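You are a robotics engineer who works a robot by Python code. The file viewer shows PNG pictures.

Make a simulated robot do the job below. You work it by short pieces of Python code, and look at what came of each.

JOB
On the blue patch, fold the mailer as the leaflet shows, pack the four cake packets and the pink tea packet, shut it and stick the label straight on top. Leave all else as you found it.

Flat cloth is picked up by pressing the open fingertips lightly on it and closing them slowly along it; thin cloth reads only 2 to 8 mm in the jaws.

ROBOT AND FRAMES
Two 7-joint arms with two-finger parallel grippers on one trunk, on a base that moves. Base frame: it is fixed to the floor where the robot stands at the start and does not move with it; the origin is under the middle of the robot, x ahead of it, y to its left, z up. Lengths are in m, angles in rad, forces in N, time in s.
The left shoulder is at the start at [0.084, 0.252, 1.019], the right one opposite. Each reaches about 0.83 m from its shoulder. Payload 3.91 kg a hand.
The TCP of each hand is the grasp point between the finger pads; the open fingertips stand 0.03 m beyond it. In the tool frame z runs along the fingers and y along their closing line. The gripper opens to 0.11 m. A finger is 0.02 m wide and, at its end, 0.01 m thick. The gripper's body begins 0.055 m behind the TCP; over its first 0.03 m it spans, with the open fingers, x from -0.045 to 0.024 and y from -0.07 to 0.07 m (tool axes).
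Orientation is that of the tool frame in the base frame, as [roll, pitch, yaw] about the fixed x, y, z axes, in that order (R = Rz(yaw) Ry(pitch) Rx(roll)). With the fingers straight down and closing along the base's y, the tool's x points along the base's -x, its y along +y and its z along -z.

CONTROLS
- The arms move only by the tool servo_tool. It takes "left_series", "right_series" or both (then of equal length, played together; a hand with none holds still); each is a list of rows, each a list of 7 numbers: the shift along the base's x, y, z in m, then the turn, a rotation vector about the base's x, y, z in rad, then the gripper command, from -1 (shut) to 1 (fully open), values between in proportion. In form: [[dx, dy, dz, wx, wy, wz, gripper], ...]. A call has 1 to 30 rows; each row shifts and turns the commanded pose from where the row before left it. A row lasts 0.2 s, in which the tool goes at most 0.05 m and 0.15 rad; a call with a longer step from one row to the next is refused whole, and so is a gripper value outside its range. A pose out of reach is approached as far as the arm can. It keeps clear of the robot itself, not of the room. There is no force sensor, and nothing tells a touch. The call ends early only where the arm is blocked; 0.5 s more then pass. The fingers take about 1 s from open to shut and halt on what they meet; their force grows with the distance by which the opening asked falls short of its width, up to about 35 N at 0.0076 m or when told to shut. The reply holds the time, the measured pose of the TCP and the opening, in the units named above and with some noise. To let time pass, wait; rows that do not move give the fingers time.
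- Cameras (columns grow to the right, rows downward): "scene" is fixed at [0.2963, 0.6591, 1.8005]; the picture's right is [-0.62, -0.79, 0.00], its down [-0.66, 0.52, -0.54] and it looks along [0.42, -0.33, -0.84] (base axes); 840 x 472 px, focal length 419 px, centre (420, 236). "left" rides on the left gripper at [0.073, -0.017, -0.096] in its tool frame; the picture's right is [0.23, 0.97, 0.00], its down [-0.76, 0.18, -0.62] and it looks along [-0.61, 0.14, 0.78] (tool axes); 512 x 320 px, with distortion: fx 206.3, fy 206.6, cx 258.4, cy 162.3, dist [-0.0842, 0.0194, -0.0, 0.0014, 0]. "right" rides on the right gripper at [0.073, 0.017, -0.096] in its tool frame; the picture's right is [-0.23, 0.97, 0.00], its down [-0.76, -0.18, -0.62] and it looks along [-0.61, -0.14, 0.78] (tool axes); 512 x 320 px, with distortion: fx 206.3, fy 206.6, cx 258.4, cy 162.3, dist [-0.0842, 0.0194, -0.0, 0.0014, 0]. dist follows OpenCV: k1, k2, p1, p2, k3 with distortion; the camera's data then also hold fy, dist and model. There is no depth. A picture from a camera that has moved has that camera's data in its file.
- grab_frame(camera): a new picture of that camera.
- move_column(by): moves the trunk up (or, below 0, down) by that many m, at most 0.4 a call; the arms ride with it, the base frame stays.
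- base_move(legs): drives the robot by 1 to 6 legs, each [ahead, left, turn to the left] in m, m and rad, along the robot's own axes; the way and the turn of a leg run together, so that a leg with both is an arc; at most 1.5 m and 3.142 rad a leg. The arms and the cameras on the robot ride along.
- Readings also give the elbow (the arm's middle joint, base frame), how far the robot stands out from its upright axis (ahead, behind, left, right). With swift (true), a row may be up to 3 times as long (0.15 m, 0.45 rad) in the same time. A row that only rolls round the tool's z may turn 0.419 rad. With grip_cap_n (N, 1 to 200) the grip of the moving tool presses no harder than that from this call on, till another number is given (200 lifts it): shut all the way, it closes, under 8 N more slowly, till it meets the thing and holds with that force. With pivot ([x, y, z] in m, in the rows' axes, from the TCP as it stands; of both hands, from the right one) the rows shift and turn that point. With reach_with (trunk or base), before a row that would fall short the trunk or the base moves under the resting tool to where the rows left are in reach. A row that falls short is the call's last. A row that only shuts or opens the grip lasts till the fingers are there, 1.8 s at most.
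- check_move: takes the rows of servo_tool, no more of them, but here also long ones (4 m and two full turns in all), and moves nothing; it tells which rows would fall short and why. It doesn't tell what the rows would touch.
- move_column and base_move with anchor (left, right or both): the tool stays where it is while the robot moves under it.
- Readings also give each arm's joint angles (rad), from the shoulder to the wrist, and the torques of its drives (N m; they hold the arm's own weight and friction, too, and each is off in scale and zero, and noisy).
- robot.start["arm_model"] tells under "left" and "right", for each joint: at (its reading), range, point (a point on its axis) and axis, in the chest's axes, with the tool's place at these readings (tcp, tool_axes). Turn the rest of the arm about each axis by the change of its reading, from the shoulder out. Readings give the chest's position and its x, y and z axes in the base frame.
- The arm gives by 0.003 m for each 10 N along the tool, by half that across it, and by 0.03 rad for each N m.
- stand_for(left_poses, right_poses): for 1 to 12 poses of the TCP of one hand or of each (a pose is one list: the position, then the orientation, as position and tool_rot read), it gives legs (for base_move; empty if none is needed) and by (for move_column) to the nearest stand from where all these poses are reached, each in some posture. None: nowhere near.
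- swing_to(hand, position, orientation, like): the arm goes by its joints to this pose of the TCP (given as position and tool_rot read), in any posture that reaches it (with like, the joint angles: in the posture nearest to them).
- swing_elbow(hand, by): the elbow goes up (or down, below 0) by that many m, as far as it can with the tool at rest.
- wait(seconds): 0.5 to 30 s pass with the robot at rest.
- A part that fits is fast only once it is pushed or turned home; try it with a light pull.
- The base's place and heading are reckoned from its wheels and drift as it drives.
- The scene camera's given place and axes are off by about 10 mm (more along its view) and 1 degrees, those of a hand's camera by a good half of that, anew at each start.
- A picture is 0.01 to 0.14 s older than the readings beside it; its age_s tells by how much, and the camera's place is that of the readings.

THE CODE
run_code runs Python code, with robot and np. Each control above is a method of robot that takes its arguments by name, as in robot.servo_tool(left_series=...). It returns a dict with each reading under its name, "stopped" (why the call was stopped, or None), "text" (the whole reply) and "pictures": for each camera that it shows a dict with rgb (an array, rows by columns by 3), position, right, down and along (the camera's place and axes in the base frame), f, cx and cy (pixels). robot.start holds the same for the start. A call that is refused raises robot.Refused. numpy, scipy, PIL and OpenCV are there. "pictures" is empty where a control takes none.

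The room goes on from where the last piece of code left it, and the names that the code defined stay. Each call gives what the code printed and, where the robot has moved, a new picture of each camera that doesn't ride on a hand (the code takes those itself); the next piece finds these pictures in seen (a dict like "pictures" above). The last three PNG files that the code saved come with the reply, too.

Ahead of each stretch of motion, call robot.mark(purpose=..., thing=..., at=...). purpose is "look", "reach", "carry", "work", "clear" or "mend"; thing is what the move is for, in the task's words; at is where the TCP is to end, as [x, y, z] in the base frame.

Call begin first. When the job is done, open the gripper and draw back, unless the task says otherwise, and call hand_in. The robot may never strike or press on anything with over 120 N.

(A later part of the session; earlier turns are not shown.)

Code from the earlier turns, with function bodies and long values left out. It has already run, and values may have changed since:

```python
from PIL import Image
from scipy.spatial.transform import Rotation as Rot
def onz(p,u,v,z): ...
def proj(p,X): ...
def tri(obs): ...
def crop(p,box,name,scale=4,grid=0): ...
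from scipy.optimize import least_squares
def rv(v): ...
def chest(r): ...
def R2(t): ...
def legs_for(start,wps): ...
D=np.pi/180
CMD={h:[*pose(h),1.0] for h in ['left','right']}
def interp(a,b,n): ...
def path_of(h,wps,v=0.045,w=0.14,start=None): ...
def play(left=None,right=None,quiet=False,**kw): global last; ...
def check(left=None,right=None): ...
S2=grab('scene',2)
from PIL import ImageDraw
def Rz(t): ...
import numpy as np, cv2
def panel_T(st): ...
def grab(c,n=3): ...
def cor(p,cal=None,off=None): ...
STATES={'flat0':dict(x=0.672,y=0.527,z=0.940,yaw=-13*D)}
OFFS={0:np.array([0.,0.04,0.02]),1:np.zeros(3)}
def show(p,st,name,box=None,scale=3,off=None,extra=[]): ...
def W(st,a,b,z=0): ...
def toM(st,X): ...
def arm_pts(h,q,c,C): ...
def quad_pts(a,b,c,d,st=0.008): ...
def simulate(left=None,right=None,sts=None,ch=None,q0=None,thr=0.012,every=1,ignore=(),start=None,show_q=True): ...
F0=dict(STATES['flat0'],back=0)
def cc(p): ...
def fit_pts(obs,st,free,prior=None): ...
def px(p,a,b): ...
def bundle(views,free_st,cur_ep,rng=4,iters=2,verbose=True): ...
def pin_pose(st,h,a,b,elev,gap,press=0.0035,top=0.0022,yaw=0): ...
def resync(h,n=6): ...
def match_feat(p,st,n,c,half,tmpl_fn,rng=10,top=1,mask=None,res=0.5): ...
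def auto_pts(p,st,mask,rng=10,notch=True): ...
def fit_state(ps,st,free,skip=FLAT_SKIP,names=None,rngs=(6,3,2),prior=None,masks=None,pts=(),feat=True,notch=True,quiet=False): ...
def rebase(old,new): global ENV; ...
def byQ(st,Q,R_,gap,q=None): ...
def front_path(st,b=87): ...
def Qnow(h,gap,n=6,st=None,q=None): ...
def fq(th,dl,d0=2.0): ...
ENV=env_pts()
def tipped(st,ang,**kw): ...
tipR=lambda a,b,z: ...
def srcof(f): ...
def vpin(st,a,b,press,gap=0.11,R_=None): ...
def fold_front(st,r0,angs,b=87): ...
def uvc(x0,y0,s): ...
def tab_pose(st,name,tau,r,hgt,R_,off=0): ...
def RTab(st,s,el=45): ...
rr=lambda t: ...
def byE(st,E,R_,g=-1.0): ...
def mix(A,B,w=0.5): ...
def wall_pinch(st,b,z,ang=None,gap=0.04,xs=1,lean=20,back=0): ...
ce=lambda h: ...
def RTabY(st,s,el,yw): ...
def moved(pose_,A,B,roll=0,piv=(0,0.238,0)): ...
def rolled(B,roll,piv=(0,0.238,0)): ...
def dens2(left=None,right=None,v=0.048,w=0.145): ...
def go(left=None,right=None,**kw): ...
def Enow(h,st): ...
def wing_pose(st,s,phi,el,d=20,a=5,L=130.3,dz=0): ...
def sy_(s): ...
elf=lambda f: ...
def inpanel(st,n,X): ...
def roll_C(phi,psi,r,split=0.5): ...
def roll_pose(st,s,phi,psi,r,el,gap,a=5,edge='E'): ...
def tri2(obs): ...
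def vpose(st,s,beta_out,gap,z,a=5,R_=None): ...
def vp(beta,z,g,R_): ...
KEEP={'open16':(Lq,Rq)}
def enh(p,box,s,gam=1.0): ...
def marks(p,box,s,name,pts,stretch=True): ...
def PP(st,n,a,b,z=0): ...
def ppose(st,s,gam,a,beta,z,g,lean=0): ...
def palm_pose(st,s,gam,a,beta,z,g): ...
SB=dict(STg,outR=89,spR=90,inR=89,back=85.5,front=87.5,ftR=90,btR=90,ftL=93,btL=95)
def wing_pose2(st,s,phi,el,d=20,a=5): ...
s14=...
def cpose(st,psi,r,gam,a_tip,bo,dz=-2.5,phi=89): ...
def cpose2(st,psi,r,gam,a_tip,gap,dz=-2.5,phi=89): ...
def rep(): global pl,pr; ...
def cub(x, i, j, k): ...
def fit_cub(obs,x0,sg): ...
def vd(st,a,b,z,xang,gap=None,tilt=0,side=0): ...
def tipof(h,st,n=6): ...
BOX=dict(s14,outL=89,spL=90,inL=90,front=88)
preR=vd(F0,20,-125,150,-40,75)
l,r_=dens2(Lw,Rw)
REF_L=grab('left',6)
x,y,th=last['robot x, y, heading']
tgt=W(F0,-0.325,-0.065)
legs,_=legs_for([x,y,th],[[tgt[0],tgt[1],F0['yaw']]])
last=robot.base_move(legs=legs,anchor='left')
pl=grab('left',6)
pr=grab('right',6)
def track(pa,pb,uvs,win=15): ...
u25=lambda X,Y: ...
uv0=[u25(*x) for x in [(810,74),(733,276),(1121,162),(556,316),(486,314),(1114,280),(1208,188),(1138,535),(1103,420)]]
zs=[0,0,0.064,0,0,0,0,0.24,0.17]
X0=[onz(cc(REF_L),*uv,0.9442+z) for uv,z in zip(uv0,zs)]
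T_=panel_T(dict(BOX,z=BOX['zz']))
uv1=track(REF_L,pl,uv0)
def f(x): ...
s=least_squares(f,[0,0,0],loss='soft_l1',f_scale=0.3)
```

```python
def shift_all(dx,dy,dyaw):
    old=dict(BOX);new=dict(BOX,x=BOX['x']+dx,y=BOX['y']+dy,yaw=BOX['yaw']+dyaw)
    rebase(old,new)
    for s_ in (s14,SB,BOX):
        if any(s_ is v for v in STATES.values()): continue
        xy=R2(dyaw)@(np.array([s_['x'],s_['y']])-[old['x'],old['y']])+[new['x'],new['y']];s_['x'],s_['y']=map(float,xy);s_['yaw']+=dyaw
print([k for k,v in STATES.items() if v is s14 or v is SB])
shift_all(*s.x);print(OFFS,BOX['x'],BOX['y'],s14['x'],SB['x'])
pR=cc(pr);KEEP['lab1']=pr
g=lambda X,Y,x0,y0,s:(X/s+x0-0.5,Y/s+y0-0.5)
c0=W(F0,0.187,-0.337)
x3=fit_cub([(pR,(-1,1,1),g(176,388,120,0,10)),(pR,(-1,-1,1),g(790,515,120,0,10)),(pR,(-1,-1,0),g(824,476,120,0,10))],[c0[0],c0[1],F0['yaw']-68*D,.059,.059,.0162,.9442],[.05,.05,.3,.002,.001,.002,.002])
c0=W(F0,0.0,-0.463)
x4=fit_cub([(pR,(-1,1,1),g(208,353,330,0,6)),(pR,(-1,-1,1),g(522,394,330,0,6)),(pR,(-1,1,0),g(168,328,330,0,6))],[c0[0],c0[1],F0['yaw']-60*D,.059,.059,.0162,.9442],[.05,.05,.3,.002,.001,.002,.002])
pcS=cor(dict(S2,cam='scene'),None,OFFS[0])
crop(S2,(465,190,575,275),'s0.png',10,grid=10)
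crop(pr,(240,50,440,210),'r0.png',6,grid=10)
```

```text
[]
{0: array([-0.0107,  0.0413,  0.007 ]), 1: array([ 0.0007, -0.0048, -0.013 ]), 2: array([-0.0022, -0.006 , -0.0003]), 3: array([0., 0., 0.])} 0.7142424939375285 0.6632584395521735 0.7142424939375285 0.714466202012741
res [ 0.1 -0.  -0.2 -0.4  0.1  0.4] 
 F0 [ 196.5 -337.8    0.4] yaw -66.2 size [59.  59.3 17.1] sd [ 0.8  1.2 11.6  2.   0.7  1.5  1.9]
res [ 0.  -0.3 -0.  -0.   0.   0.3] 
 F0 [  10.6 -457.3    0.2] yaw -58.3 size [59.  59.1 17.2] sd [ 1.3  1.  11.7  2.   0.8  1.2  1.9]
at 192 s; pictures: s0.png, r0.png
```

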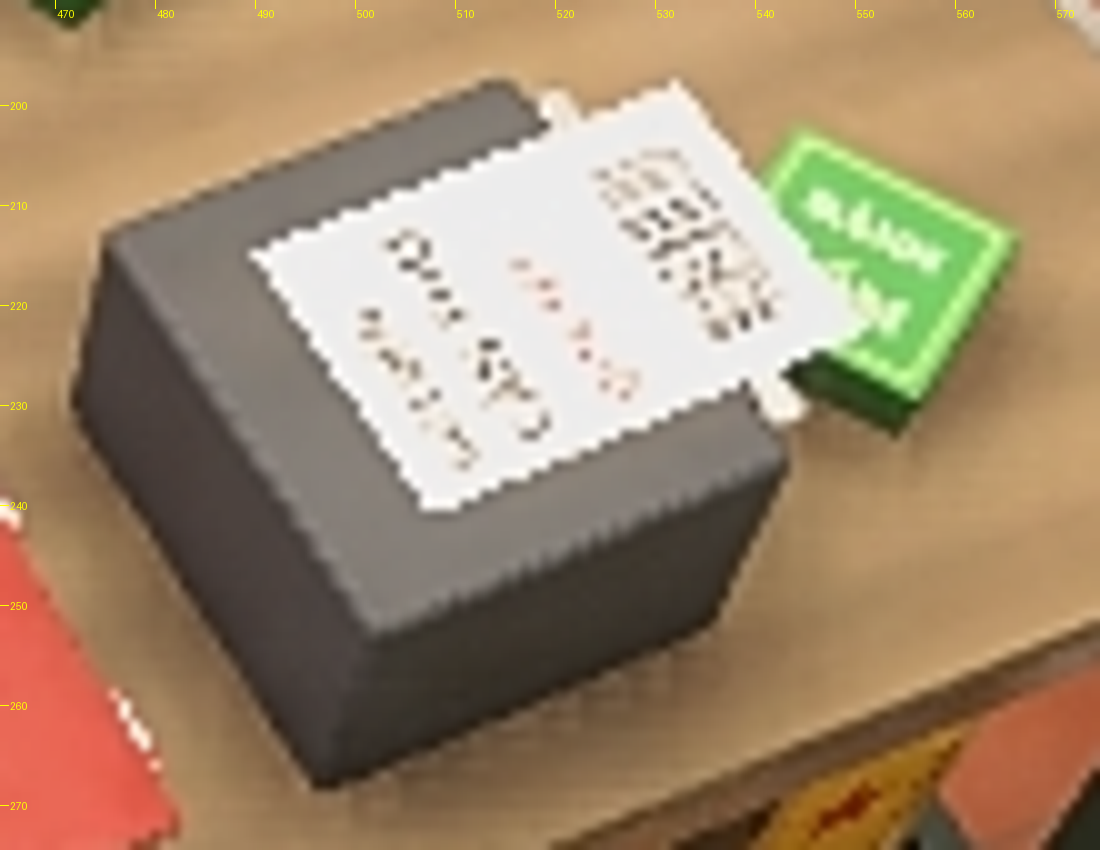

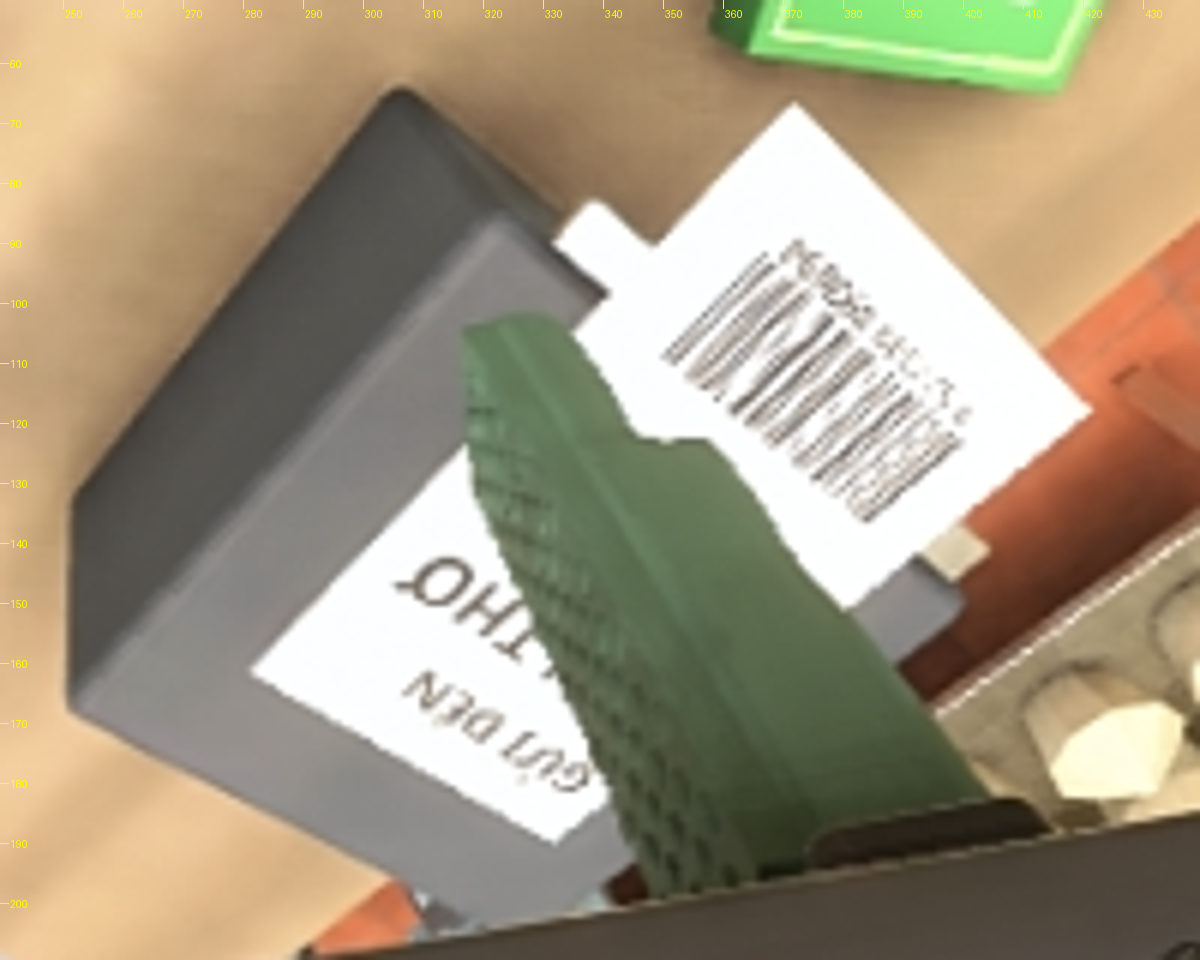

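```python
G=lambda X,Y:g(X,Y,240,50,6);Gs=lambda X,Y:g(X,Y,465,190,10)
labuv={'fr':(G(795,101),Gs(676,78)),'nr':(G(1093,410),Gs(872,325)),'fl':(G(250,670),Gs(247,250)),'nl':(G(556,845),Gs(432,516))}
for k,(u1,u2) in labuv.items():
    X,e=tri([(pR,*u1),(pcS,*u2)]);print(k,np.round(toM(F0,X)*1000,1),np.round(np.array(e)*1000,1))
for nm,ub,ut in [('far right',G(400,84),G(497,208)),('far left',G(68,498),G(62,705))]:
    Xb=onz(pR,*ub,0.9442);print(nm,np.round(toM(F0,Xb)*1000,1))
    for z in (0.05,0.06,0.07): print('   ',z,np.round(toM(F0,onz(pR,*ut,0.9442+z))*1000,1))
for z in (0.06,0.07): print(z,[np.round(toM(F0,onz(pR,*u[0],0.9442+z))*1000,1)[:2] for u in labuv.values()])
for x_ in (x3,x4): print([np.round(toM(F0,cub(x_,i,j,1))*1000)[:2] for i,j in [(1,1),(1,-1),(-1,-1),(-1,1)]])
crop(S2,(470,110,520,155),'s0.png',20,grid=10)
```

```text
fr [  36.5 -411.4   71.5] [2.2 2.2]
nr [ -41.1 -414.2   71.1] [2.3 2.3]
fl [  33.6 -296.    72.1] [1.5 1.5]
nl [ -44.8 -298.1   71.6] [1.8 1.8]
far right [  58.  -375.7    0. ]
    0.05 [  49.3 -373.9   50. ]
    0.06 [  53.7 -374.6   60. ]
    0.07 [  58.2 -375.3   70. ]
far left [  56.4 -268.6    0. ]
    0.05 [  46.1 -253.8   50. ]
    0.06 [  50.7 -260.8   60. ]
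    0.07 [  55.4 -267.8   70. ]
0.06 [array([  31.2, -411. ]), array([ -50.9, -413.7]), array([  27.5, -288.2]), array([ -55.8, -290.6])]
0.07 [array([  36.9, -409.6]), array([ -40.6, -412.2]), array([  33.4, -293.7]), array([ -45.2, -295.9])]
[array([ 236., -353.]), array([ 181., -377.]), array([ 157., -323.]), array([ 212., -299.])]
[array([  51., -467.]), array([   1., -498.]), array([ -30., -448.]), array([  20., -417.])]
at 192 s; pictures: s0.png
```

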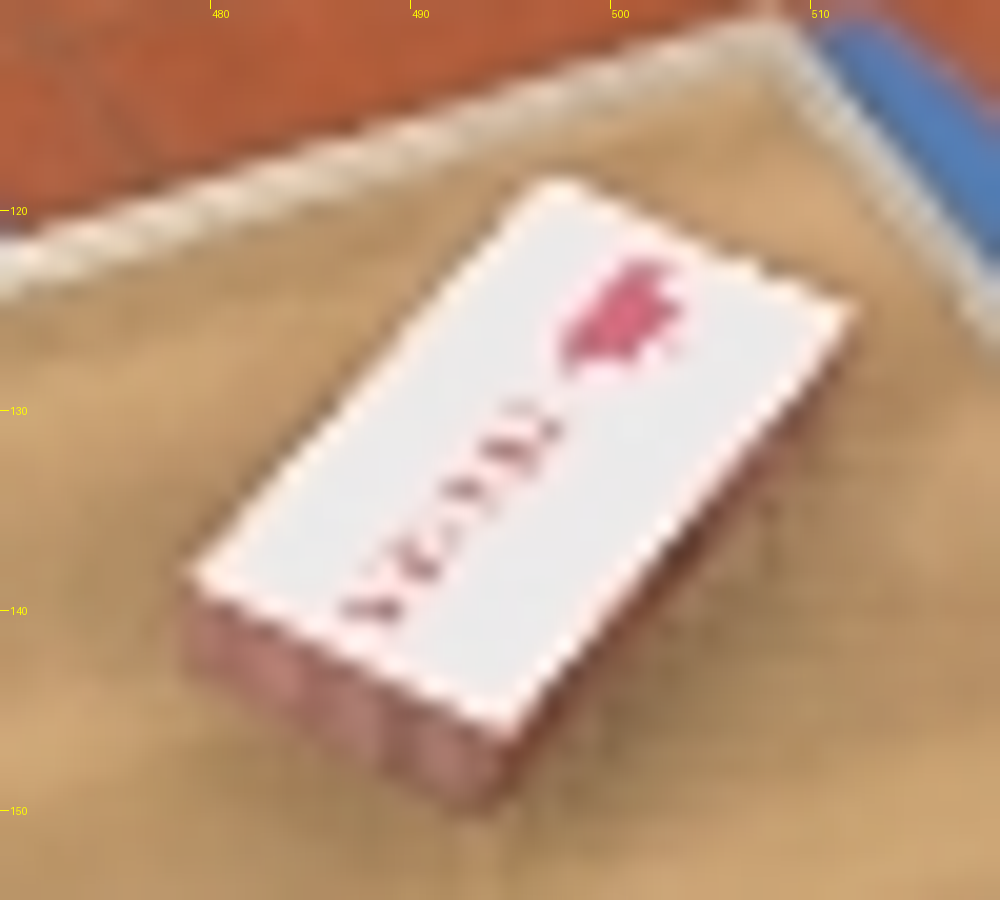

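```python
Gt=lambda X,Y:g(X,Y,470,110,20);c0=W(F0,0.303,-0.478)
xt=fit_cub([(pcS,(-1,1,1),Gt(187,575)),(pcS,(1,1,1),Gt(550,170)),(pcS,(1,-1,1),Gt(860,305)),(pcS,(-1,-1,1),Gt(508,740)),(pcS,(-1,1,0),Gt(176,658)),(pcS,(-1,-1,0),Gt(482,818))],[c0[0],c0[1],F0['yaw']-59*D,.1,.046,.02,.9442],[.05,.05,.3,.02,.02,.02,.0005])
ENV['printer']=np.r_[quad_pts(*[W(F0,a/1000,b/1000,0.071) for a,b in [(-66,-268),(58,-268),(58,-385),(-66,-385)]]),quad_pts(*[W(F0,a/1000,b/1000,0.071) for a,b in [(-45,-295),(35,-295),(38,-412),(-41,-414)]],0.005),quad_pts(W(F0,.058,-.268),W(F0,.058,-.376),W(F0,.058,-.376,.07),W(F0,.058,-.268,.07)),quad_pts(W(F0,-.066,-.376),W(F0,.058,-.376),W(F0,.058,-.376,.07),W(F0,-.066,-.376,.07))]
print(np.round(toM(F0,[BOX['x'],BOX['y'],.9442])*1000,1),(BOX['yaw']-F0['yaw'])/D)
c,C=chest(last)
for h in ('left','right'): print(h,[np.round(toM(F0,p)*1000) for p in arm_pts(h,np.array(last[h+'_joint angles']),c,C)])
# right: cake 3
ZG=32.5
R1=path_of('right',[vd(F0,193,-338,90,23.8,78),vd(F0,196.5,-337.8,ZG,23.8,78)])
q=simulate(None,R1,BOX,thr=0.05)
R2_=path_of('right',[vd(F0,185,-330,75,23.8,0),vd(F0,60,-200,125,50,0),vd(BOX,12,-120,125,85,0),vd(BOX,6,-33,115,90,0),vd(BOX,6,-33,ZG+3,90,0)],start=R1[-1])
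q2=simulate(None,R2_,BOX,thr=0.04,q0=q,start=dict(CMD,right=R1[-1]))
print(check(None,R1+R2_))
```

```text
res [ 0.   0.2  0.  -0.2  0.   0.2 -0.2 -0.3 -0.2  0.2  0.2 -0.1] 
 F0 [ 306.9 -481.1    0. ] yaw -59.1 size [101.9  50.3  15.7] sd [ 1.4  1.8 14.6  2.4  1.4  2.2  0.5]
[  2.9 141.4   0. ] 0.6141773982788226
left [array([-336.,  293.,  279.]), array([-214.,  604.,  284.]), array([ 53., 468., 360.])]
right [array([-335., -211.,  280.]), array([-172., -491.,  360.]), array([  93., -334.,  341.])]
   ('right', 'fingers', 'printer') 44.2 mm @0
   ('right', 'fingers', 'table') 2.5 mm @10
right q end [ 2.01  0.8  -2.04  1.28 -1.35  1.27  0.  ] margin [0.61 1.2  0.48 0.78 1.51 0.54 1.81] elbow [-0.085 -0.431  0.307]
   ('right', 'body', 'back') 27.3 mm @15
   ('right', 'body', 'earR') 17.2 mm @12
   ('right', 'body', 'front') 27.0 mm @15
   ('right', 'body', 'inR') 35.6 mm @15
   ('right', 'body', 'lid') 8.6 mm @15
   ('right', 'body', 'spR') 35.6 mm @15
   ('right', 'body', 'tuck') 16.7 mm @13
   ('right', 'cam', 'stand') 24.0 mm @2
   ('right', 'fingers', 'base') 4.5 mm @15
   ('right', 'fingers', 'ftR') 36.5 mm @11
   ('right', 'fingers', 'inR') 29.8 mm @12
   ('right', 'fingers', 'outR') 30.6 mm @11
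   ('right', 'fingers', 'spR') 29.8 mm @12
   ('right', 'fingers', 'table') 5.5 mm @15
   ('right', 'wrist', 'lid') 37.5 mm @15
   ('right', 'wrist', 'tuck') 34.0 mm @15
right q end [ 2.02  0.   -1.91  1.68 -1.42  1.22  0.04] margin [0.7  0.4  0.53 0.49 1.44 0.62 2.82] elbow [-0.006 -0.183  0.327]
every row is in reach
at 192 s; pictures: scene
```

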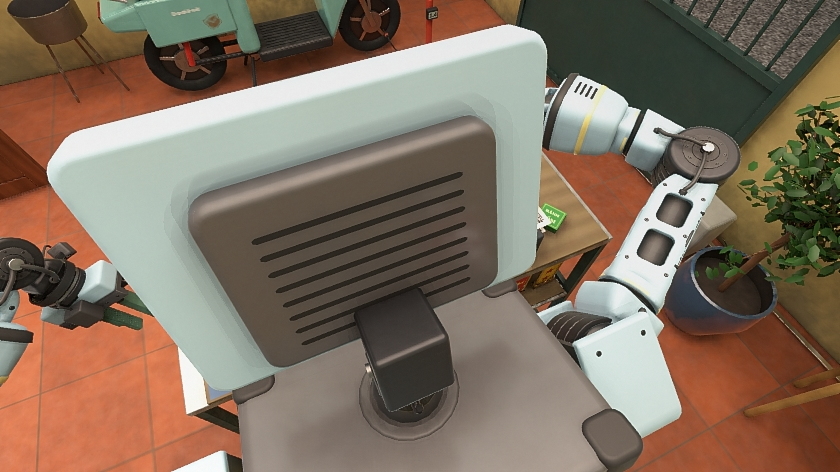

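```python
u=lambda X,Y:u25(X,Y)
BOX=fit_pts([(pl,'earR',(-234/.983,-151.4/.983),u(1105,418)),(pl,'earR',(-252.6/.983,-97.1/.983),u(1088,454)),(pl,'lid',(-128.8/.983,-97.1/.983),u(984,324)),(pl,'lid',(-258.5/.983,97.1/.983),u(906,520))],BOX,['back','lid'],prior={'back':3,'lid':3})
L1=path_of('left',[vd(F0,140,370,140,-8,60,side=-8),vd(F0,226,300,90,-14.7,76),vd(F0,230,297,ZG,-14.7,76)])
q=simulate(L1,None,BOX,thr=0.05)
L2=path_of('left',[vd(F0,225,300,75,-14.7,0),vd(F0,110,320,125,-45,0),vd(BOX,15,120,125,-85,0),vd(BOX,9,33,115,-90,0),vd(BOX,9,33,ZG+3,-90,0)],start=L1[-1])
q2=simulate(L2,None,BOX,thr=0.04,q0=q,start=dict(CMD,left=L1[-1]))
L3=path_of('left',[vd(BOX,10,36,115,-90,70),vd(BOX,30,140,125,-60,70),vd(F0,170,340,125,20,78),vd(F0,290,275,90,94.5,78,side=6),vd(F0,307,263,ZG+4,94.5,78,side=6)],start=L2[-1])
q3=simulate(L3,None,BOX,thr=0.05,q0=q2,start=dict(CMD,left=L2[-1]))
print(L3[-1][1])
print(check(L1+L2+L3))
```

```text
res [ 1.9  1.7  0.5 -0.1 -1.5  0.2 -3.3 -0.5]
back=86.1105±1.5418, lid=-2.0183±2.3768
  centre in F0 [  2.856  141.4387   0.    ] yaw 0.6141773982788226
   ('left', 'body', 'stand') 19.3 mm @7
   ('left', 'fingers', 'stand') 42.5 mm @5
   ('left', 'fingers', 'table') 2.5 mm @7
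   ('left', 'wrist', 'stand') 42.9 mm @7
   ('right', 'fingers', 'printer') 49.5 mm @0
left q end [ 1.71  0.56 -1.5   1.16 -1.68  1.52  0.34] margin [1.16 0.96 1.07 0.74 1.18 0.3  2.41] elbow [-0.041  0.444  0.24 ]
   ('left', 'body', 'back') 27.9 mm @13
   ('left', 'body', 'earL') 22.2 mm @10
   ('left', 'body', 'front') 27.0 mm @13
   ('left', 'body', 'inL') 35.6 mm @13
   ('left', 'body', 'lid') 11.6 mm @13
   ('left', 'body', 'spL') 35.6 mm @13
   ('left', 'body', 'stand') 21.8 mm @0
   ('left', 'body', 'tuck') 22.2 mm @11
   ('left', 'fingers', 'base') 4.5 mm @13
   ('left', 'fingers', 'ftL') 35.8 mm @10
   ('left', 'fingers', 'inL') 29.8 mm @10
   ('left', 'fingers', 'outL') 30.6 mm @9
   ('left', 'fingers', 'spL') 29.8 mm @10
   ('left', 'fingers', 'table') 5.5 mm @13
   ('left', 'fore', 'earL') 28.9 mm @13
   ('left', 'fore', 'lid') 34.4 mm @13
   ('left', 'fore', 'tuck') 32.4 mm @13
left q end [ 1.67  0.66 -1.55  2.1  -1.73  1.56 -0.13] margin [1.15 0.99 1.01 0.36 1.13 0.32 2.64] elbow [-0.06   0.475  0.233]
   ('left', 'IK', '-') -3.0 mm @25
   ('left', 'body', 'earL') 27.7 mm @3
   ('left', 'body', 'lid') 16.2 mm @0
   ('left', 'body', 'stand') 21.9 mm @27
   ('left', 'body', 'tuck') 22.9 mm @0
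   ('left', 'fingers', 'back') 40.7 mm @1
   ('left', 'fingers', 'base') 44.2 mm @0
   ('left', 'fingers', 'btL') 34.1 mm @3
   ('left', 'fingers', 'earL') 45.7 mm @3
   ('left', 'fingers', 'front') 25.0 mm @2
   ('left', 'fingers', 'ftL') 28.8 mm @3
   ('left', 'fingers', 'inL') 25.5 mm @3
   ('left', 'fingers', 'lid') 34.5 mm @1
   ('left', 'fingers', 'outL') 25.6 mm @3
   ('left', 'fingers', 'spL') 25.5 mm @3
   ('left', 'fingers', 'stand') 39.1 mm @27
   ('left', 'fingers', 'table') 2.1 mm @27
   ('left', 'fingers', 'tuck') 45.9 mm @1
   ('left', 'fore', 'stand') 16.7 mm @26
   ('left', 'fore', 'tuck') 39.0 mm @0
   ('left', 'upper', 'earL') 26.6 mm @27
   ('left', 'upper', 'lid') 26.2 mm @26
   ('left', 'upper', 'tuck') -4.4 mm @26
   ('left', 'wrist', 'tuck') 44.7 mm @0
   ('right', 'fingers', 'printer') 49.5 mm @0
left q end [ 1.73  0.15 -1.42  0.41 -1.71  1.58  1.9 ] margin [1.13 0.43 1.07 0.1  1.15 0.31 1.1 ] elbow [-0.004  0.314  0.247]
[[ 0.1654  0.9808 -0.1031]
 [ 0.9862 -0.1645  0.0173]
 [ 0.     -0.1045 -0.9945]]
left hand would fall short: row 29, 30 (row 29: the arm is stretched; short by 0.003 m and 0.017 rad; the last pose is in reach with the trunk moved by -0.05 m; with reach_with the robot looks for a place from which the rows are in reach)
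at 192 s; pictures: scene
```

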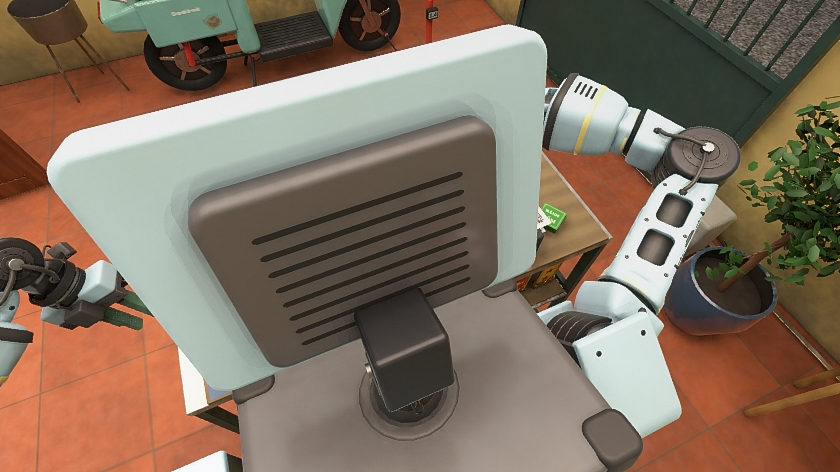

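```python
for sd_ in (-6,-9):
    L3=path_of('left',[vd(BOX,10,36,115,-90,70),vd(BOX,30,140,125,-60,70),vd(F0,150,350,110,20,78),vd(F0,285,290,80,85,78,side=sd_),vd(F0,306,263,ZG+4,94.5,78,side=sd_)],start=L2[-1])
    q3=simulate(L3[10:],None,BOX,thr=0.05,q0=simulate(L3[:10],None,None,thr=-1,q0=q2,show_q=False),start=dict(CMD,left=L2[-1]))
    print(check(L1+L2+L3))
for tl in (30,35):
    T1=path_of('right',[vd(F0,240,-420,90,-59,70,tilt=tl),vd(F0,307,-481,0,-59,70,tilt=tl)])
    T1[-1][0]=W(F0,.305,-.478,0.0075)-T1[-1][1]@np.array([0,0,.03])
    qt=simulate(None,T1,BOX,thr=0.05);print(check(None,T1))
T2=path_of('right',[vd(F0,250,-430,75,-59,0,tilt=35),vd(F0,110,-330,130,-10,0,tilt=35),vd(F0,40,-130,130,60,0,tilt=35),vd(BOX,9,-40,120,90,0,tilt=35),vd(BOX,9,-20,68,90,0,tilt=35)],start=T1[-1])
qt2=simulate(None,T2,BOX,thr=0.04,q0=qt)
```

```text
('left', 'body', 'stand') 11.0 mm @16
   ('left', 'fingers', 'front') 34.3 mm @0
   ('left', 'fingers', 'ftL') 35.8 mm @0
   ('left', 'fingers', 'inL') 36.9 mm @0
   ('left', 'fingers', 'outL') 31.7 mm @0
   ('left', 'fingers', 'spL') 32.5 mm @0
   ('left', 'fingers', 'stand') 40.7 mm @16
   ('left', 'fingers', 'table') 2.2 mm @16
   ('left', 'fore', 'stand') 41.1 mm @16
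   ('left', 'upper', 'earL') 35.0 mm @16
   ('left', 'upper', 'tuck') 44.5 mm @16
   ('left', 'wrist', 'stand') 39.4 mm @16
   ('right', 'fingers', 'printer') 49.5 mm @0
left q end [ 1.73  0.26 -1.48  0.66 -1.74  1.43  2.04] margin [1.16 0.66 1.09 0.62 1.12 0.33 0.96] elbow [-0.009  0.351  0.244]
every row is in reach
   ('left', 'body', 'stand') 8.8 mm @16
   ('left', 'fingers', 'front') 34.3 mm @0
   ('left', 'fingers', 'ftL') 35.8 mm @0
   ('left', 'fingers', 'inL') 36.9 mm @0
   ('left', 'fingers', 'outL') 31.7 mm @0
   ('left', 'fingers', 'spL') 32.5 mm @0
   ('left', 'fingers', 'stand') 40.7 mm @16
   ('left', 'fingers', 'table') -0.1 mm @16
   ('left', 'fore', 'stand') 39.8 mm @16
   ('left', 'upper', 'earL') 40.7 mm @16
   ('left', 'wrist', 'stand') 31.9 mm @16
   ('right', 'fingers', 'printer') 49.5 mm @0
left q end [ 1.72  0.31 -1.47  0.77 -1.78  1.39  2.11] margin [1.16 0.71 1.09 0.64 1.09 0.33 0.89] elbow [-0.013  0.368  0.242]
every row is in reach
   ('right', 'fingers', 'printer') 45.4 mm @0
   ('right', 'fingers', 'table') 1.6 mm @6
right q end [ 1.92  0.61 -2.16  0.79 -1.66  1.06  1.34] margin [0.61 1.01 0.35 0.75 1.08 0.57 1.38] elbow [-0.048 -0.381  0.285]
every row is in reach
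   ('right', 'body', 'table') 49.3 mm @6
   ('right', 'fingers', 'printer') 45.7 mm @0
   ('right', 'fingers', 'table') 1.0 mm @6
right q end [ 1.94  0.63 -2.2   0.89 -1.79  1.04  1.48] margin [0.61 1.03 0.32 0.79 0.97 0.57 1.29] elbow [-0.051 -0.386  0.289]
every row is in reach
   ('right', 'body', 'back') 36.3 mm @25
   ('right', 'body', 'btR') 38.0 mm @25
   ('right', 'body', 'earR') 16.1 mm @25
   ('right', 'body', 'front') 35.8 mm @25
   ('right', 'body', 'ftR') 32.4 mm @25
   ('right', 'body', 'inR') 26.7 mm @25
   ('right', 'body', 'lid') 12.6 mm @25
   ('right', 'body', 'outR') 30.6 mm @25
   ('right', 'body', 'spR') 26.7 mm @25
   ('right', 'body', 'tuck') 22.2 mm @24
   ('right', 'fingers', 'base') 36.7 mm @25
   ('right', 'fingers', 'ftR') 33.4 mm @21
   ('right', 'fingers', 'inR') 28.9 mm @21
   ('right', 'fingers', 'outR') 28.6 mm @21
   ('right', 'fingers', 'spR') 28.6 mm @21
   ('right', 'fingers', 'table') 23.3 mm @0
right q end [ 2.12  0.24 -2.04  1.92 -1.43  0.5  -0.01] margin [0.45 0.64 0.25 0.21 0.8  0.83 1.32] elbow [-0.015 -0.264  0.357]
at 192 s; pictures: scene
```

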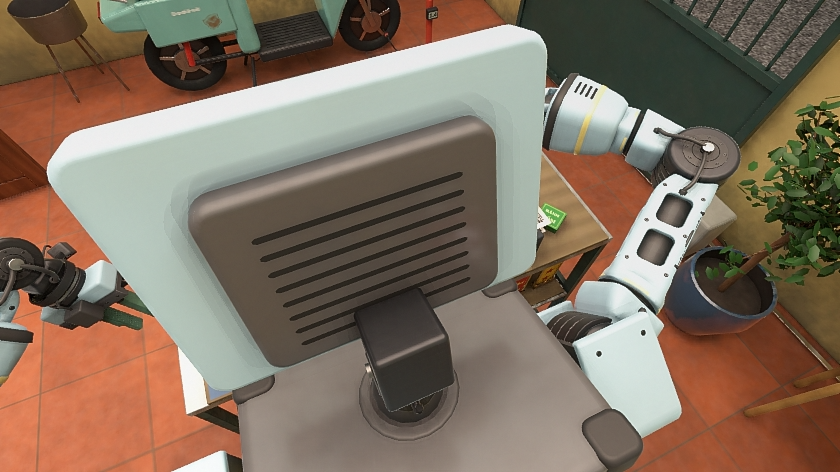

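```python
Rp_=path_of('right',[vd(F0,193,-338,88,23.8,78)])
Lp_=path_of('left',[vd(F0,140,370,135,-8,60,side=-8),vd(F0,222,305,88,-14.7,76)])
n=max(len(Rp_),len(Lp_));Rp_=interp(CMD['right'],Rp_[-1],max(n,len(Rp_)))
simulate(Lp_,Rp_,BOX,thr=0.04)
robot.mark(purpose='reach',thing='cake packets',at=[float(v) for v in Rp_[-1][0]])
go(Lp_,Rp_)
pl=grab('left',6);pr=grab('right',6)
def cubl(x): 
    c=[(1,1),(1,-1),(-1,-1),(-1,1),(1,1)]
    return [np.array([cub(x,i,j,k) for i,j in c]) for k in (0,1)]
def showc(p,xs,name,box=(0,0,512,320),s=2.5,grid=0):
    crop(p,box,name,s,grid);I=Image.open(name);d=ImageDraw.Draw(I)
    for x_ in xs:
        for L_ in cubl(x_):
            pts=np.concatenate([np.linspace(L_[i],L_[i+1],8) for i in range(4)])
            uv=(proj(cc(p),pts)+0.5-[box[0],box[1]])*s;d.line([tuple(v) for v in uv],fill=(255,0,255),width=1)
    I.save(name)
c0=W(F0,.230,.297);x2=np.array([c0[0],c0[1],F0['yaw']-14.7*D,.059,.059,.0168,.9442]);c0=W(F0,.311,.263);x1=np.array([c0[0],c0[1],F0['yaw']+4.5*D,.059,.059,.0168,.9442])
showc(pl,[x2,x1],'l.png');showc(pr,[x3],'r.png')
```

```text
('left', 'body', 'stand') 27.1 mm @5
left q end [ 1.79  0.6  -1.47  1.23 -1.64  1.62  0.36] margin [1.16 1.   1.09 0.74 1.22 0.31 2.41] elbow [-0.046  0.458  0.266]
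right q end [ 2.11  0.83 -2.02  1.32 -1.33  1.37  0.01] margin [0.61 1.23 0.48 0.78 1.52 0.54 1.81] elbow [-0.095 -0.437  0.331]
t=193.9 stopped=None
 left p=[0.9673 0.7722 1.0308] err(mm)=[ 0.8  3.3 -1.4] rot_err=[-0.002  0.001  0.006] gap=0.0762 q=[ 1.78  0.6  -1.48  1.21 -1.63  1.6   0.35] tq=[13.8  0.3  9.3  0.4  0.  -0.1 -0. ]
 right p=[0.781  0.1521 1.0342] err(mm)=[-1.6  0.1  2. ] rot_err=[-0.001  0.004  0.001] gap=0.0777 q=[ 2.09  0.82 -2.    1.31 -1.34  1.39  0.01] tq=[18.9 -4.   6.4 -2.7 -0.2 -0.3 -0.1]
 left joints allow a turn about the tool's z of: [3.316, -2.618] | right joints allow a turn about the tool's z of: [2.967, -2.967]
at 194 s; pictures: scene, l.png, r.png
```

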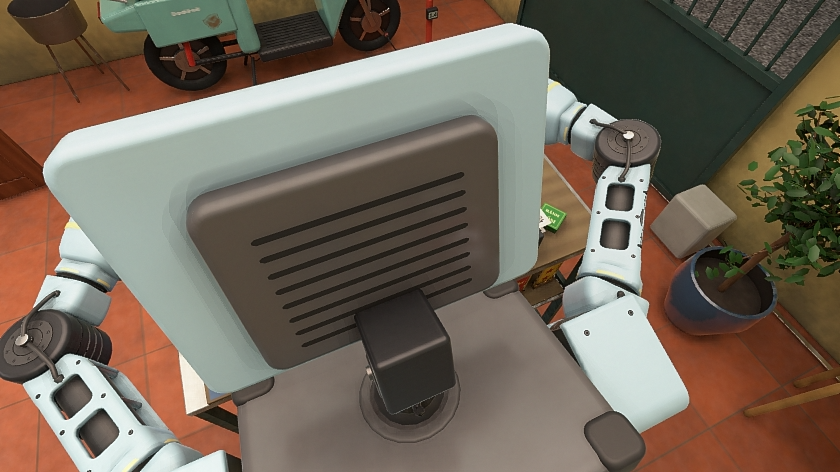

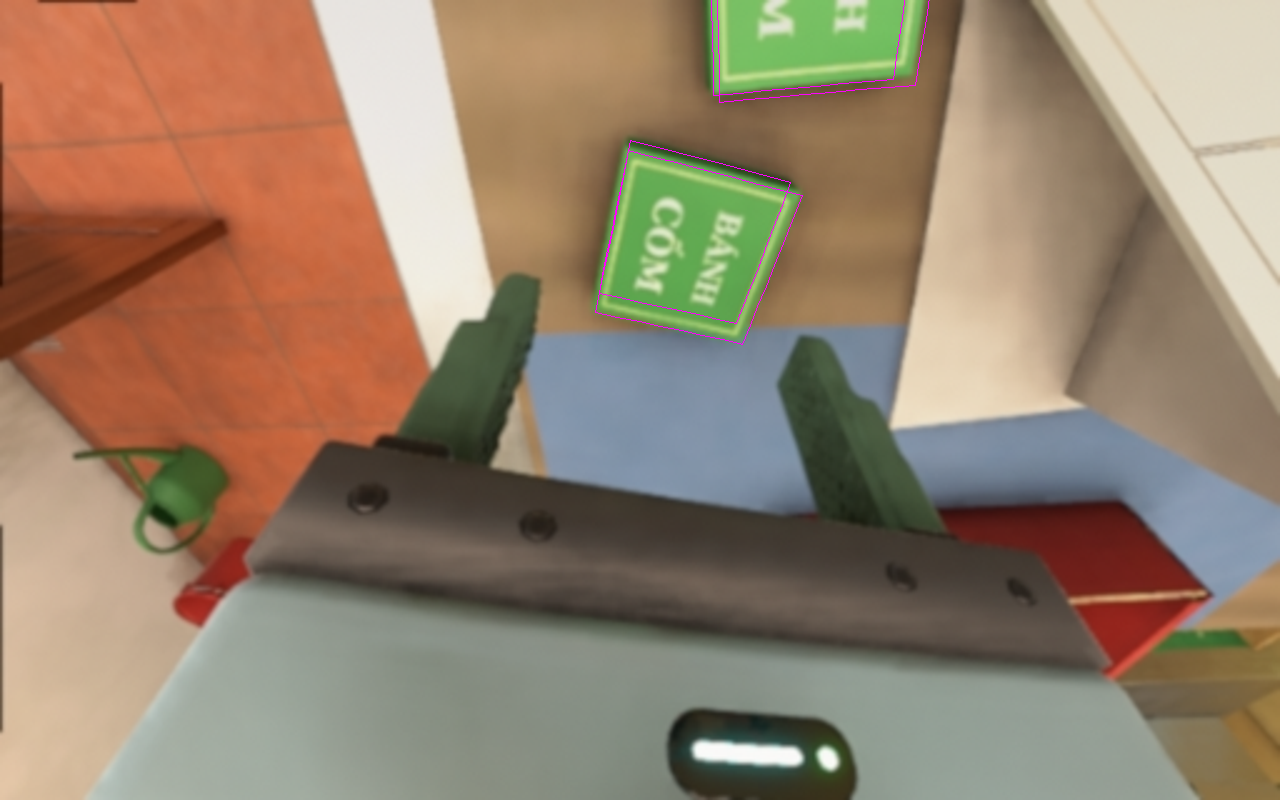

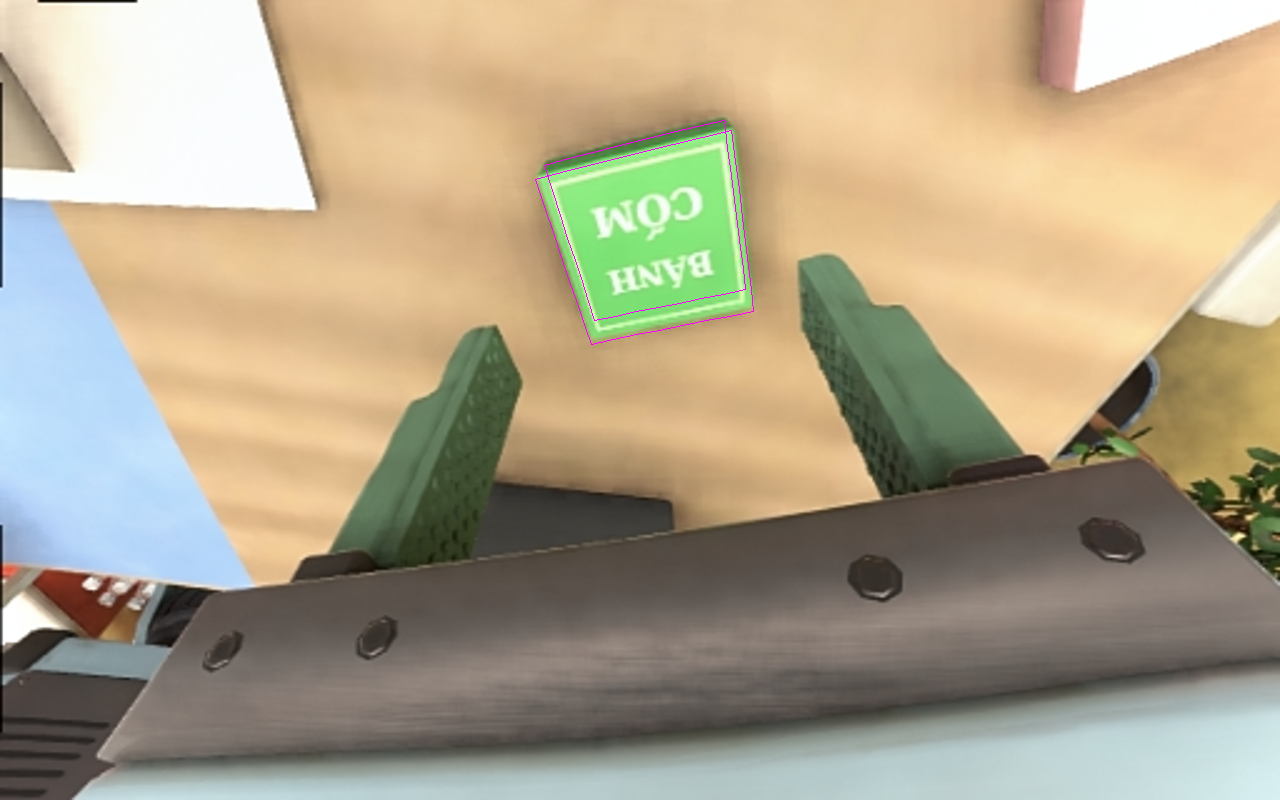

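```python
x1[0:2]+= (W(F0,0.002,0.001)-W(F0,0,0))[:2]
KEEP['tea1']=pr
resync('left');resync('right')
ZG=31.5
Ld=path_of('left',[vd(F0,230,298,ZG+15,-14.7,76),vd(F0,230,297.5,ZG,-14.7,76)])
Rd=path_of('right',[vd(F0,196.5,-337.8,ZG+15,23.8,78),vd(F0,196.5,-337.8,ZG,23.8,78)])
go(Ld,Rd,quiet=True)
print(tipof('left',F0),tipof('right',F0))
play([[Ld[-1][0],Ld[-1][1],-1.0]],[[Rd[-1][0],Rd[-1][1],-1.0]],grip_cap_n=12)
print(last['text'])
```

```text
[228.4 297.8   2.2] [ 196.3 -336.4    3.6]
t=196.5 stopped=None
 left p=[0.9709 0.7601 0.9751] err(mm)=[-1.5  0.5 -0.6] rot_err=[ 0.005 -0.    -0.004] gap=0.0597 q=[ 1.7   0.56 -1.51  1.16 -1.68  1.52  0.34] tq=[14.2  0.2  9.3  0.6  0.1 -0.1 -0.1]
 right p=[0.7866 0.1517 0.9756] err(mm)=[ 0.6  0.3 -0.1] rot_err=[ 0.005 -0.003  0.002] gap=0.0594 q=[ 1.97  0.8  -2.    1.26 -1.37  1.28 -0.  ] tq=[19.4 -3.4  6.2 -3.2 -0.  -0.2 -0.1]
 left joints allow a turn about the tool's z of: [3.316, -2.618] | right joints allow a turn about the tool's z of: [3.142, -2.967]
clock: 196.5
left_position: [0.9709, 0.7601, 0.9751]
left_tool_rot: [-3.137, 0.002, -0.505]
left_finger_gap: 0.0597
left_joint angles: [1.696, 0.557, -1.508, 1.155, -1.679, 1.517, 0.335]
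left_joint torques: [14.18, 0.16, 9.26, 0.6, 0.1, -0.07, -0.08]
left_elbow: [0.7431, 0.9676, 1.1847]
right_position: [0.7866, 0.1517, 0.9756]
right_tool_rot: [-3.137, -0.004, 0.173]
right_finger_gap: 0.0594
right_joint angles: [1.972, 0.801, -2.002, 1.262, -1.37, 1.283, -0.003]
right_joint torques: [19.37, -3.35, 6.19, -3.16, -0.05, -0.17, -0.12]
right_elbow: [0.4931, 0.1295, 1.2494]
left joints allow a turn about the tool's z of: [3.316, -2.618]
right joints allow a turn about the tool's z of: [3.142, -2.967]
trunk travel left (down, up): [-0.478, 0.036]
robot x, y, heading: [0.326, 0.6575, -0.243]
stands out: [0.697, 0.28, 0.471, 0.546]
chest position: [0.3418, 0.6533, 1.2305]
chest axes: [[0.9364, -0.232, -0.2632], [0.2405, 0.9706, 0.0], [0.2554, -0.0633, 0.9648]]
at 197 s; pictures: scene
```

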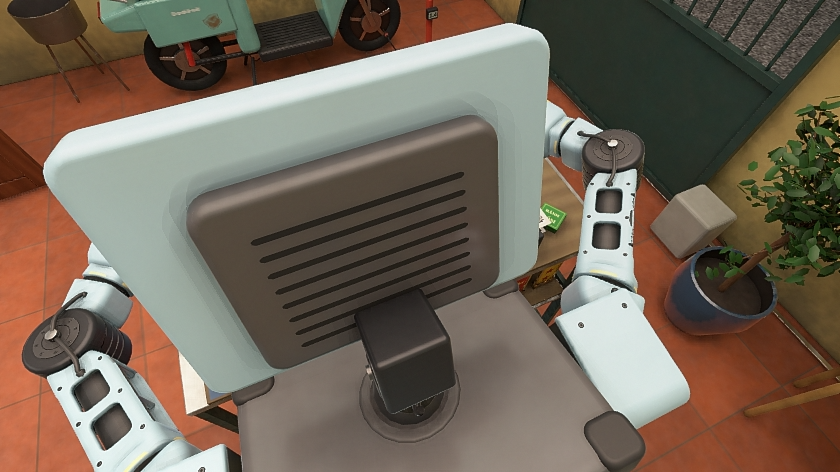

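```python
def pace(h,wps,n=None,v=0.045,w=0.14,start=None,smooth=True):
    """one smooth path through the waypoints, evenly paced"""
    cur=start or CMD[h];P=[cur]
    for wp in wps: P.append([np.array(wp[0]),wp[1],P[-1][2] if wp[2] is None else wp[2]])
    d=[max(np.linalg.norm(b[0]-a[0])/v,np.linalg.norm(Rot.from_matrix(b[1]@a[1].T).as_rotvec())/w,1e-3) for a,b in zip(P,P[1:])]
    t=np.r_[0,np.cumsum(d)];n=max(n or 0,int(np.ceil(t[-1]*1.02)));out=[]
    for s_ in np.arange(1,n+1)/n*t[-1]:
        k=min(np.searchsorted(t,s_-1e-9)-1,len(d)-1);f=(s_-t[k])/d[k];a,b=P[k],P[k+1]
        out.append([a[0]+(b[0]-a[0])*f,rv(Rot.from_matrix(b[1]@a[1].T).as_rotvec()*f)@a[1],a[2]+(b[2]-a[2])*f])
    return out
Rc=pace('right',[vd(F0,192,-337,65,23.8,0),vd(F0,120,-295,120,32,0),vd(F0,45,-160,128,60,0),vd(BOX,18,-130,122,84,0),vd(BOX,11,-40,112,90,0)])
Lc=pace('left',[vd(F0,226,303,62,-14.7,0),vd(F0,130,380,120,-35,0),vd(F0,45,400,128,-70,0)],n=len(Rc))
simulate(Lc,Rc,BOX,thr=0.04);print(len(Rc))
robot.mark(purpose='carry',thing='cake packets',at=[float(v) for v in vd(BOX,9,-33,34,90)[0]])
go(Lc,Rc)
pl=grab('left',6);pr=grab('right',6)
show(pr,BOX,'r.png',scale=2.5);show(pl,BOX,'l.png',scale=2.5)
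```

```text
('left', 'body', 'stand') 24.1 mm @0
   ('left', 'fingers', 'table') 28.8 mm @0
   ('right', 'body', 'earR') 24.1 mm @11
   ('right', 'body', 'lid') 21.4 mm @12
   ('right', 'body', 'tuck') 24.2 mm @12
   ('right', 'cam', 'stand') 28.6 mm @3
   ('right', 'fingers', 'ftR') 30.6 mm @11
   ('right', 'fingers', 'inR') 24.2 mm @11
   ('right', 'fingers', 'outR') 27.4 mm @10
   ('right', 'fingers', 'printer') 37.3 mm @3
   ('right', 'fingers', 'spR') 24.2 mm @11
   ('right', 'fingers', 'table') 39.9 mm @0
left q end [ 1.81  1.21 -1.42  1.99 -1.53  1.69 -0.44] margin [1.16 0.98 1.07 0.52 1.21 0.32 2.57] elbow [-0.192  0.594  0.282]
right q end [ 2.1   0.06 -1.78  1.69 -1.33  1.35 -0.  ] margin [0.75 0.46 0.57 0.47 1.48 0.58 2.87] elbow [-0.012 -0.2    0.362]
13
t=200.2 stopped=None
 left p=[0.8176 0.9024 1.07  ] err(mm)=[-0.2 -1.5 -2.2] rot_err=[ 0.001 -0.    -0.003] gap=0.0597 q=[ 1.79  1.21 -1.4   2.   -1.54  1.69 -0.43] tq=[ 8.2  0.8 10.  -0.2  0.  -0.1 -0. ]
 right p=[0.7164 0.6225 1.0532] err(mm)=[ 0.7  0.7 -3. ] rot_err=[ 0.007  0.004 -0.003] gap=0.0594 q=[ 2.1   0.06 -1.79  1.69 -1.32  1.33  0.  ] tq=[18.   0.1  7.3 -2.7 -0.1 -0.2 -0.1]
 left joints allow a turn about the tool's z of: [2.443, -3.316] | right joints allow a turn about the tool's z of: [3.142, -2.967]
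at 200 s; pictures: scene, r.png, l.png
```

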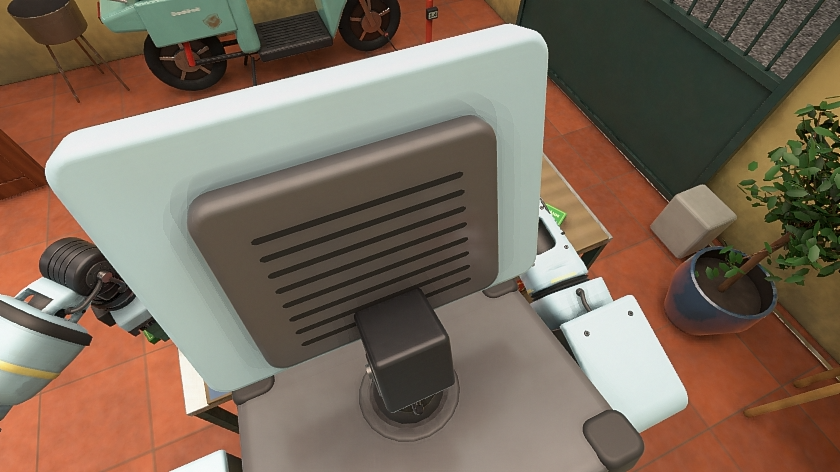

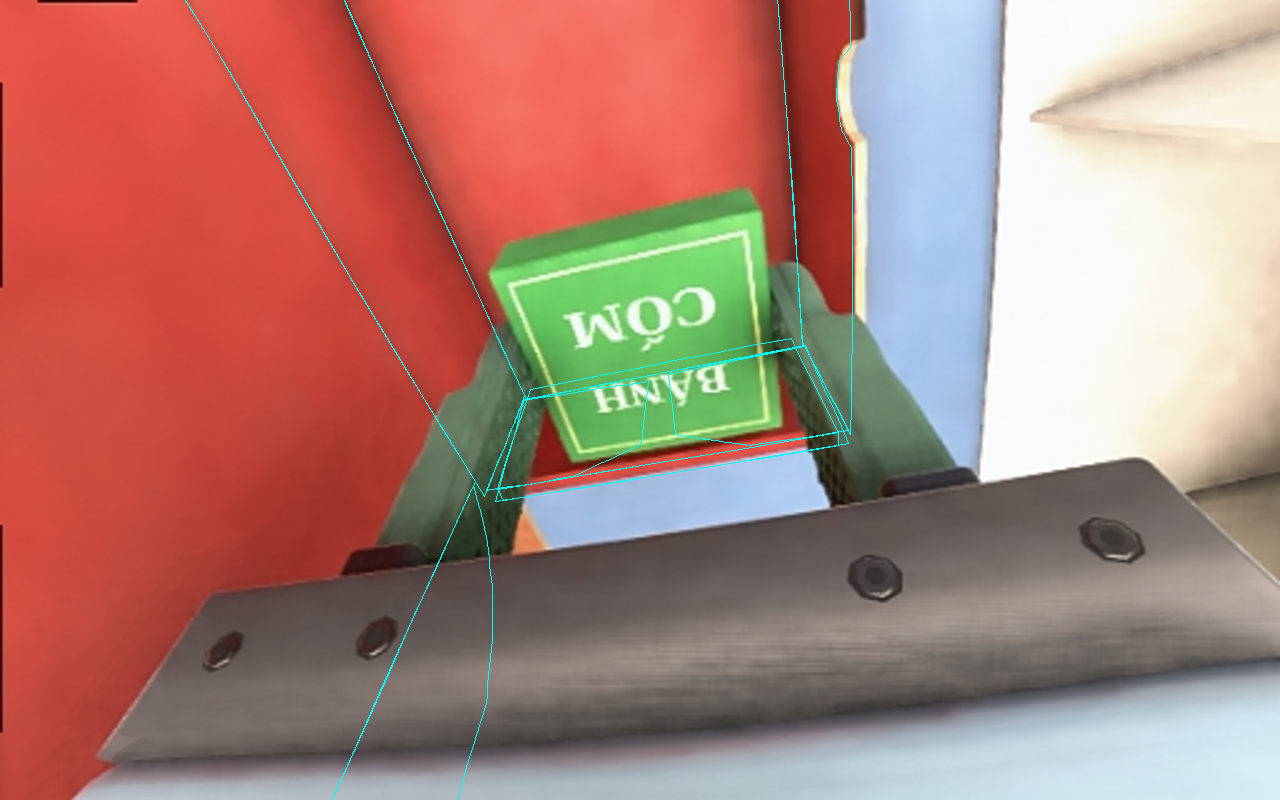

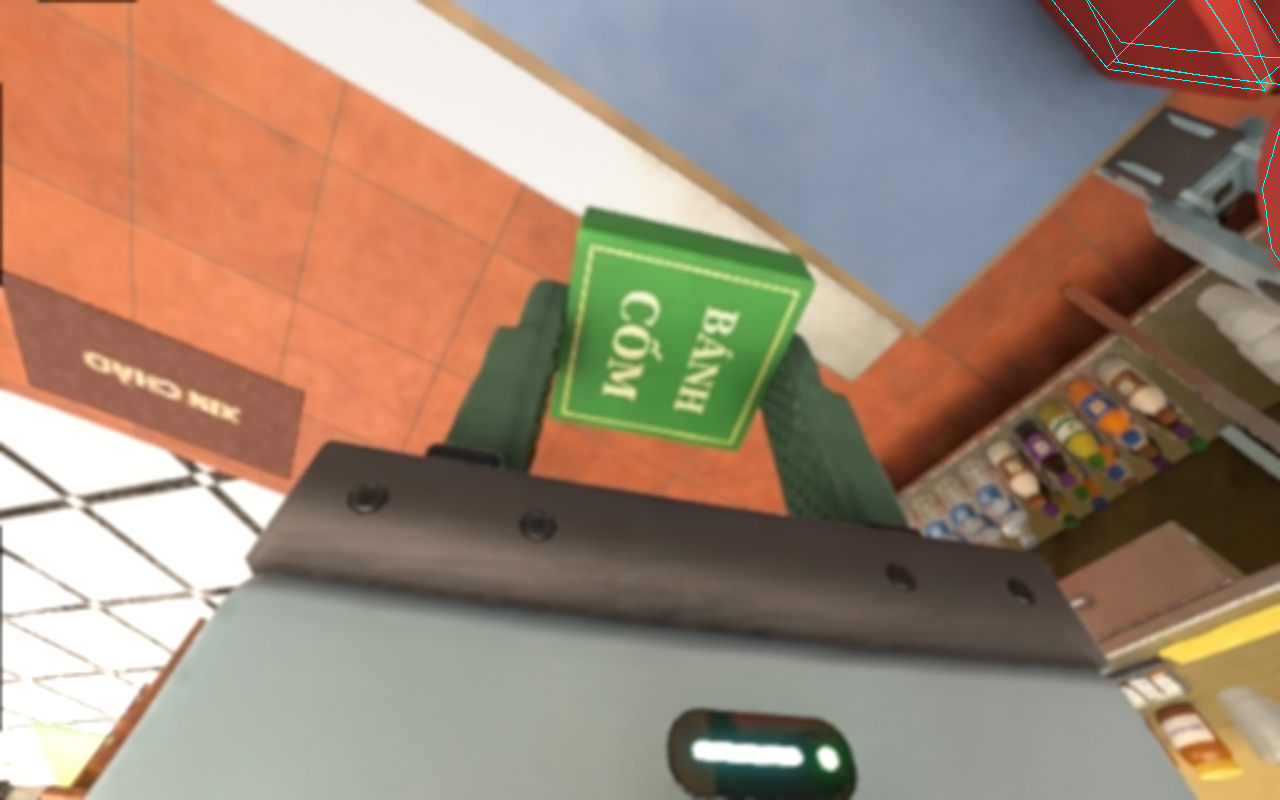

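```python
resync('right')
Rd=path_of('right',[vd(BOX,9.5,-34,60,90,0),vd(BOX,9,-33,40,90,0),vd(BOX,9,-33,34.5,90,0)])
go(None,Rd);print(tipof('right',BOX))
robot.mark(purpose='clear',thing='cake packet',at=[float(v) for v in vd(BOX,12,-40,112,90)[0]])
play(None,[vd(BOX,9,-33,34.5,90,67)],quiet=True)
Ru=pace('right',[vd(BOX,10,-34,75,90,67),vd(BOX,13,-45,112,90,67)])
go(None,Ru)
pr=grab('right',4);show(pr,BOX,'r.png',scale=2.5)
```

```text
t=201.3 stopped=None
 left p=[0.8176 0.9024 1.0702] err(mm)=[-0.2 -1.5 -2. ] rot_err=[ 0.001 -0.001 -0.003] gap=0.0597 q=[ 1.79  1.21 -1.4   2.   -1.54  1.69 -0.43] tq=[ 8.2  0.4  9.5 -0.5  0.1 -0.  -0. ]
 right p=[0.716  0.6291 0.9821] err(mm)=[0.7 0.  3.4] rot_err=[ 0.005 -0.006 -0.006] gap=0.0594 q=[ 2.02  0.01 -1.9   1.67 -1.43  1.23  0.04] tq=[17.2 -0.5  6.9 -2.6 -0.1 -0.2 -0.1]
 right joints allow a turn about the tool's z of: [3.142, -2.967]
[  9.5 -33.5   7.7]
t=202.9 stopped=None
 left p=[0.8179 0.9028 1.0696] err(mm)=[ 0.1 -1.1 -2.6] rot_err=[ 0.001 -0.    -0.003] gap=0.0597 q=[ 1.79  1.21 -1.4   2.   -1.54  1.69 -0.43] tq=[ 8.7  0.4 10.4  0.1  0.1 -0.1 -0. ]
 right p=[0.7153 0.6141 1.0606] err(mm)=[-1.2 -2.4  4.4] rot_err=[ 0.002 -0.005  0.006] gap=0.0664 q=[ 2.13  0.08 -1.79  1.71 -1.32  1.34 -0.01] tq=[17.5 -0.7  7.1 -3.5 -0.  -0.1 -0.1]
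 right joints allow a turn about the tool's z of: [3.316, -2.967]
at 203 s; pictures: scene, r.png
```

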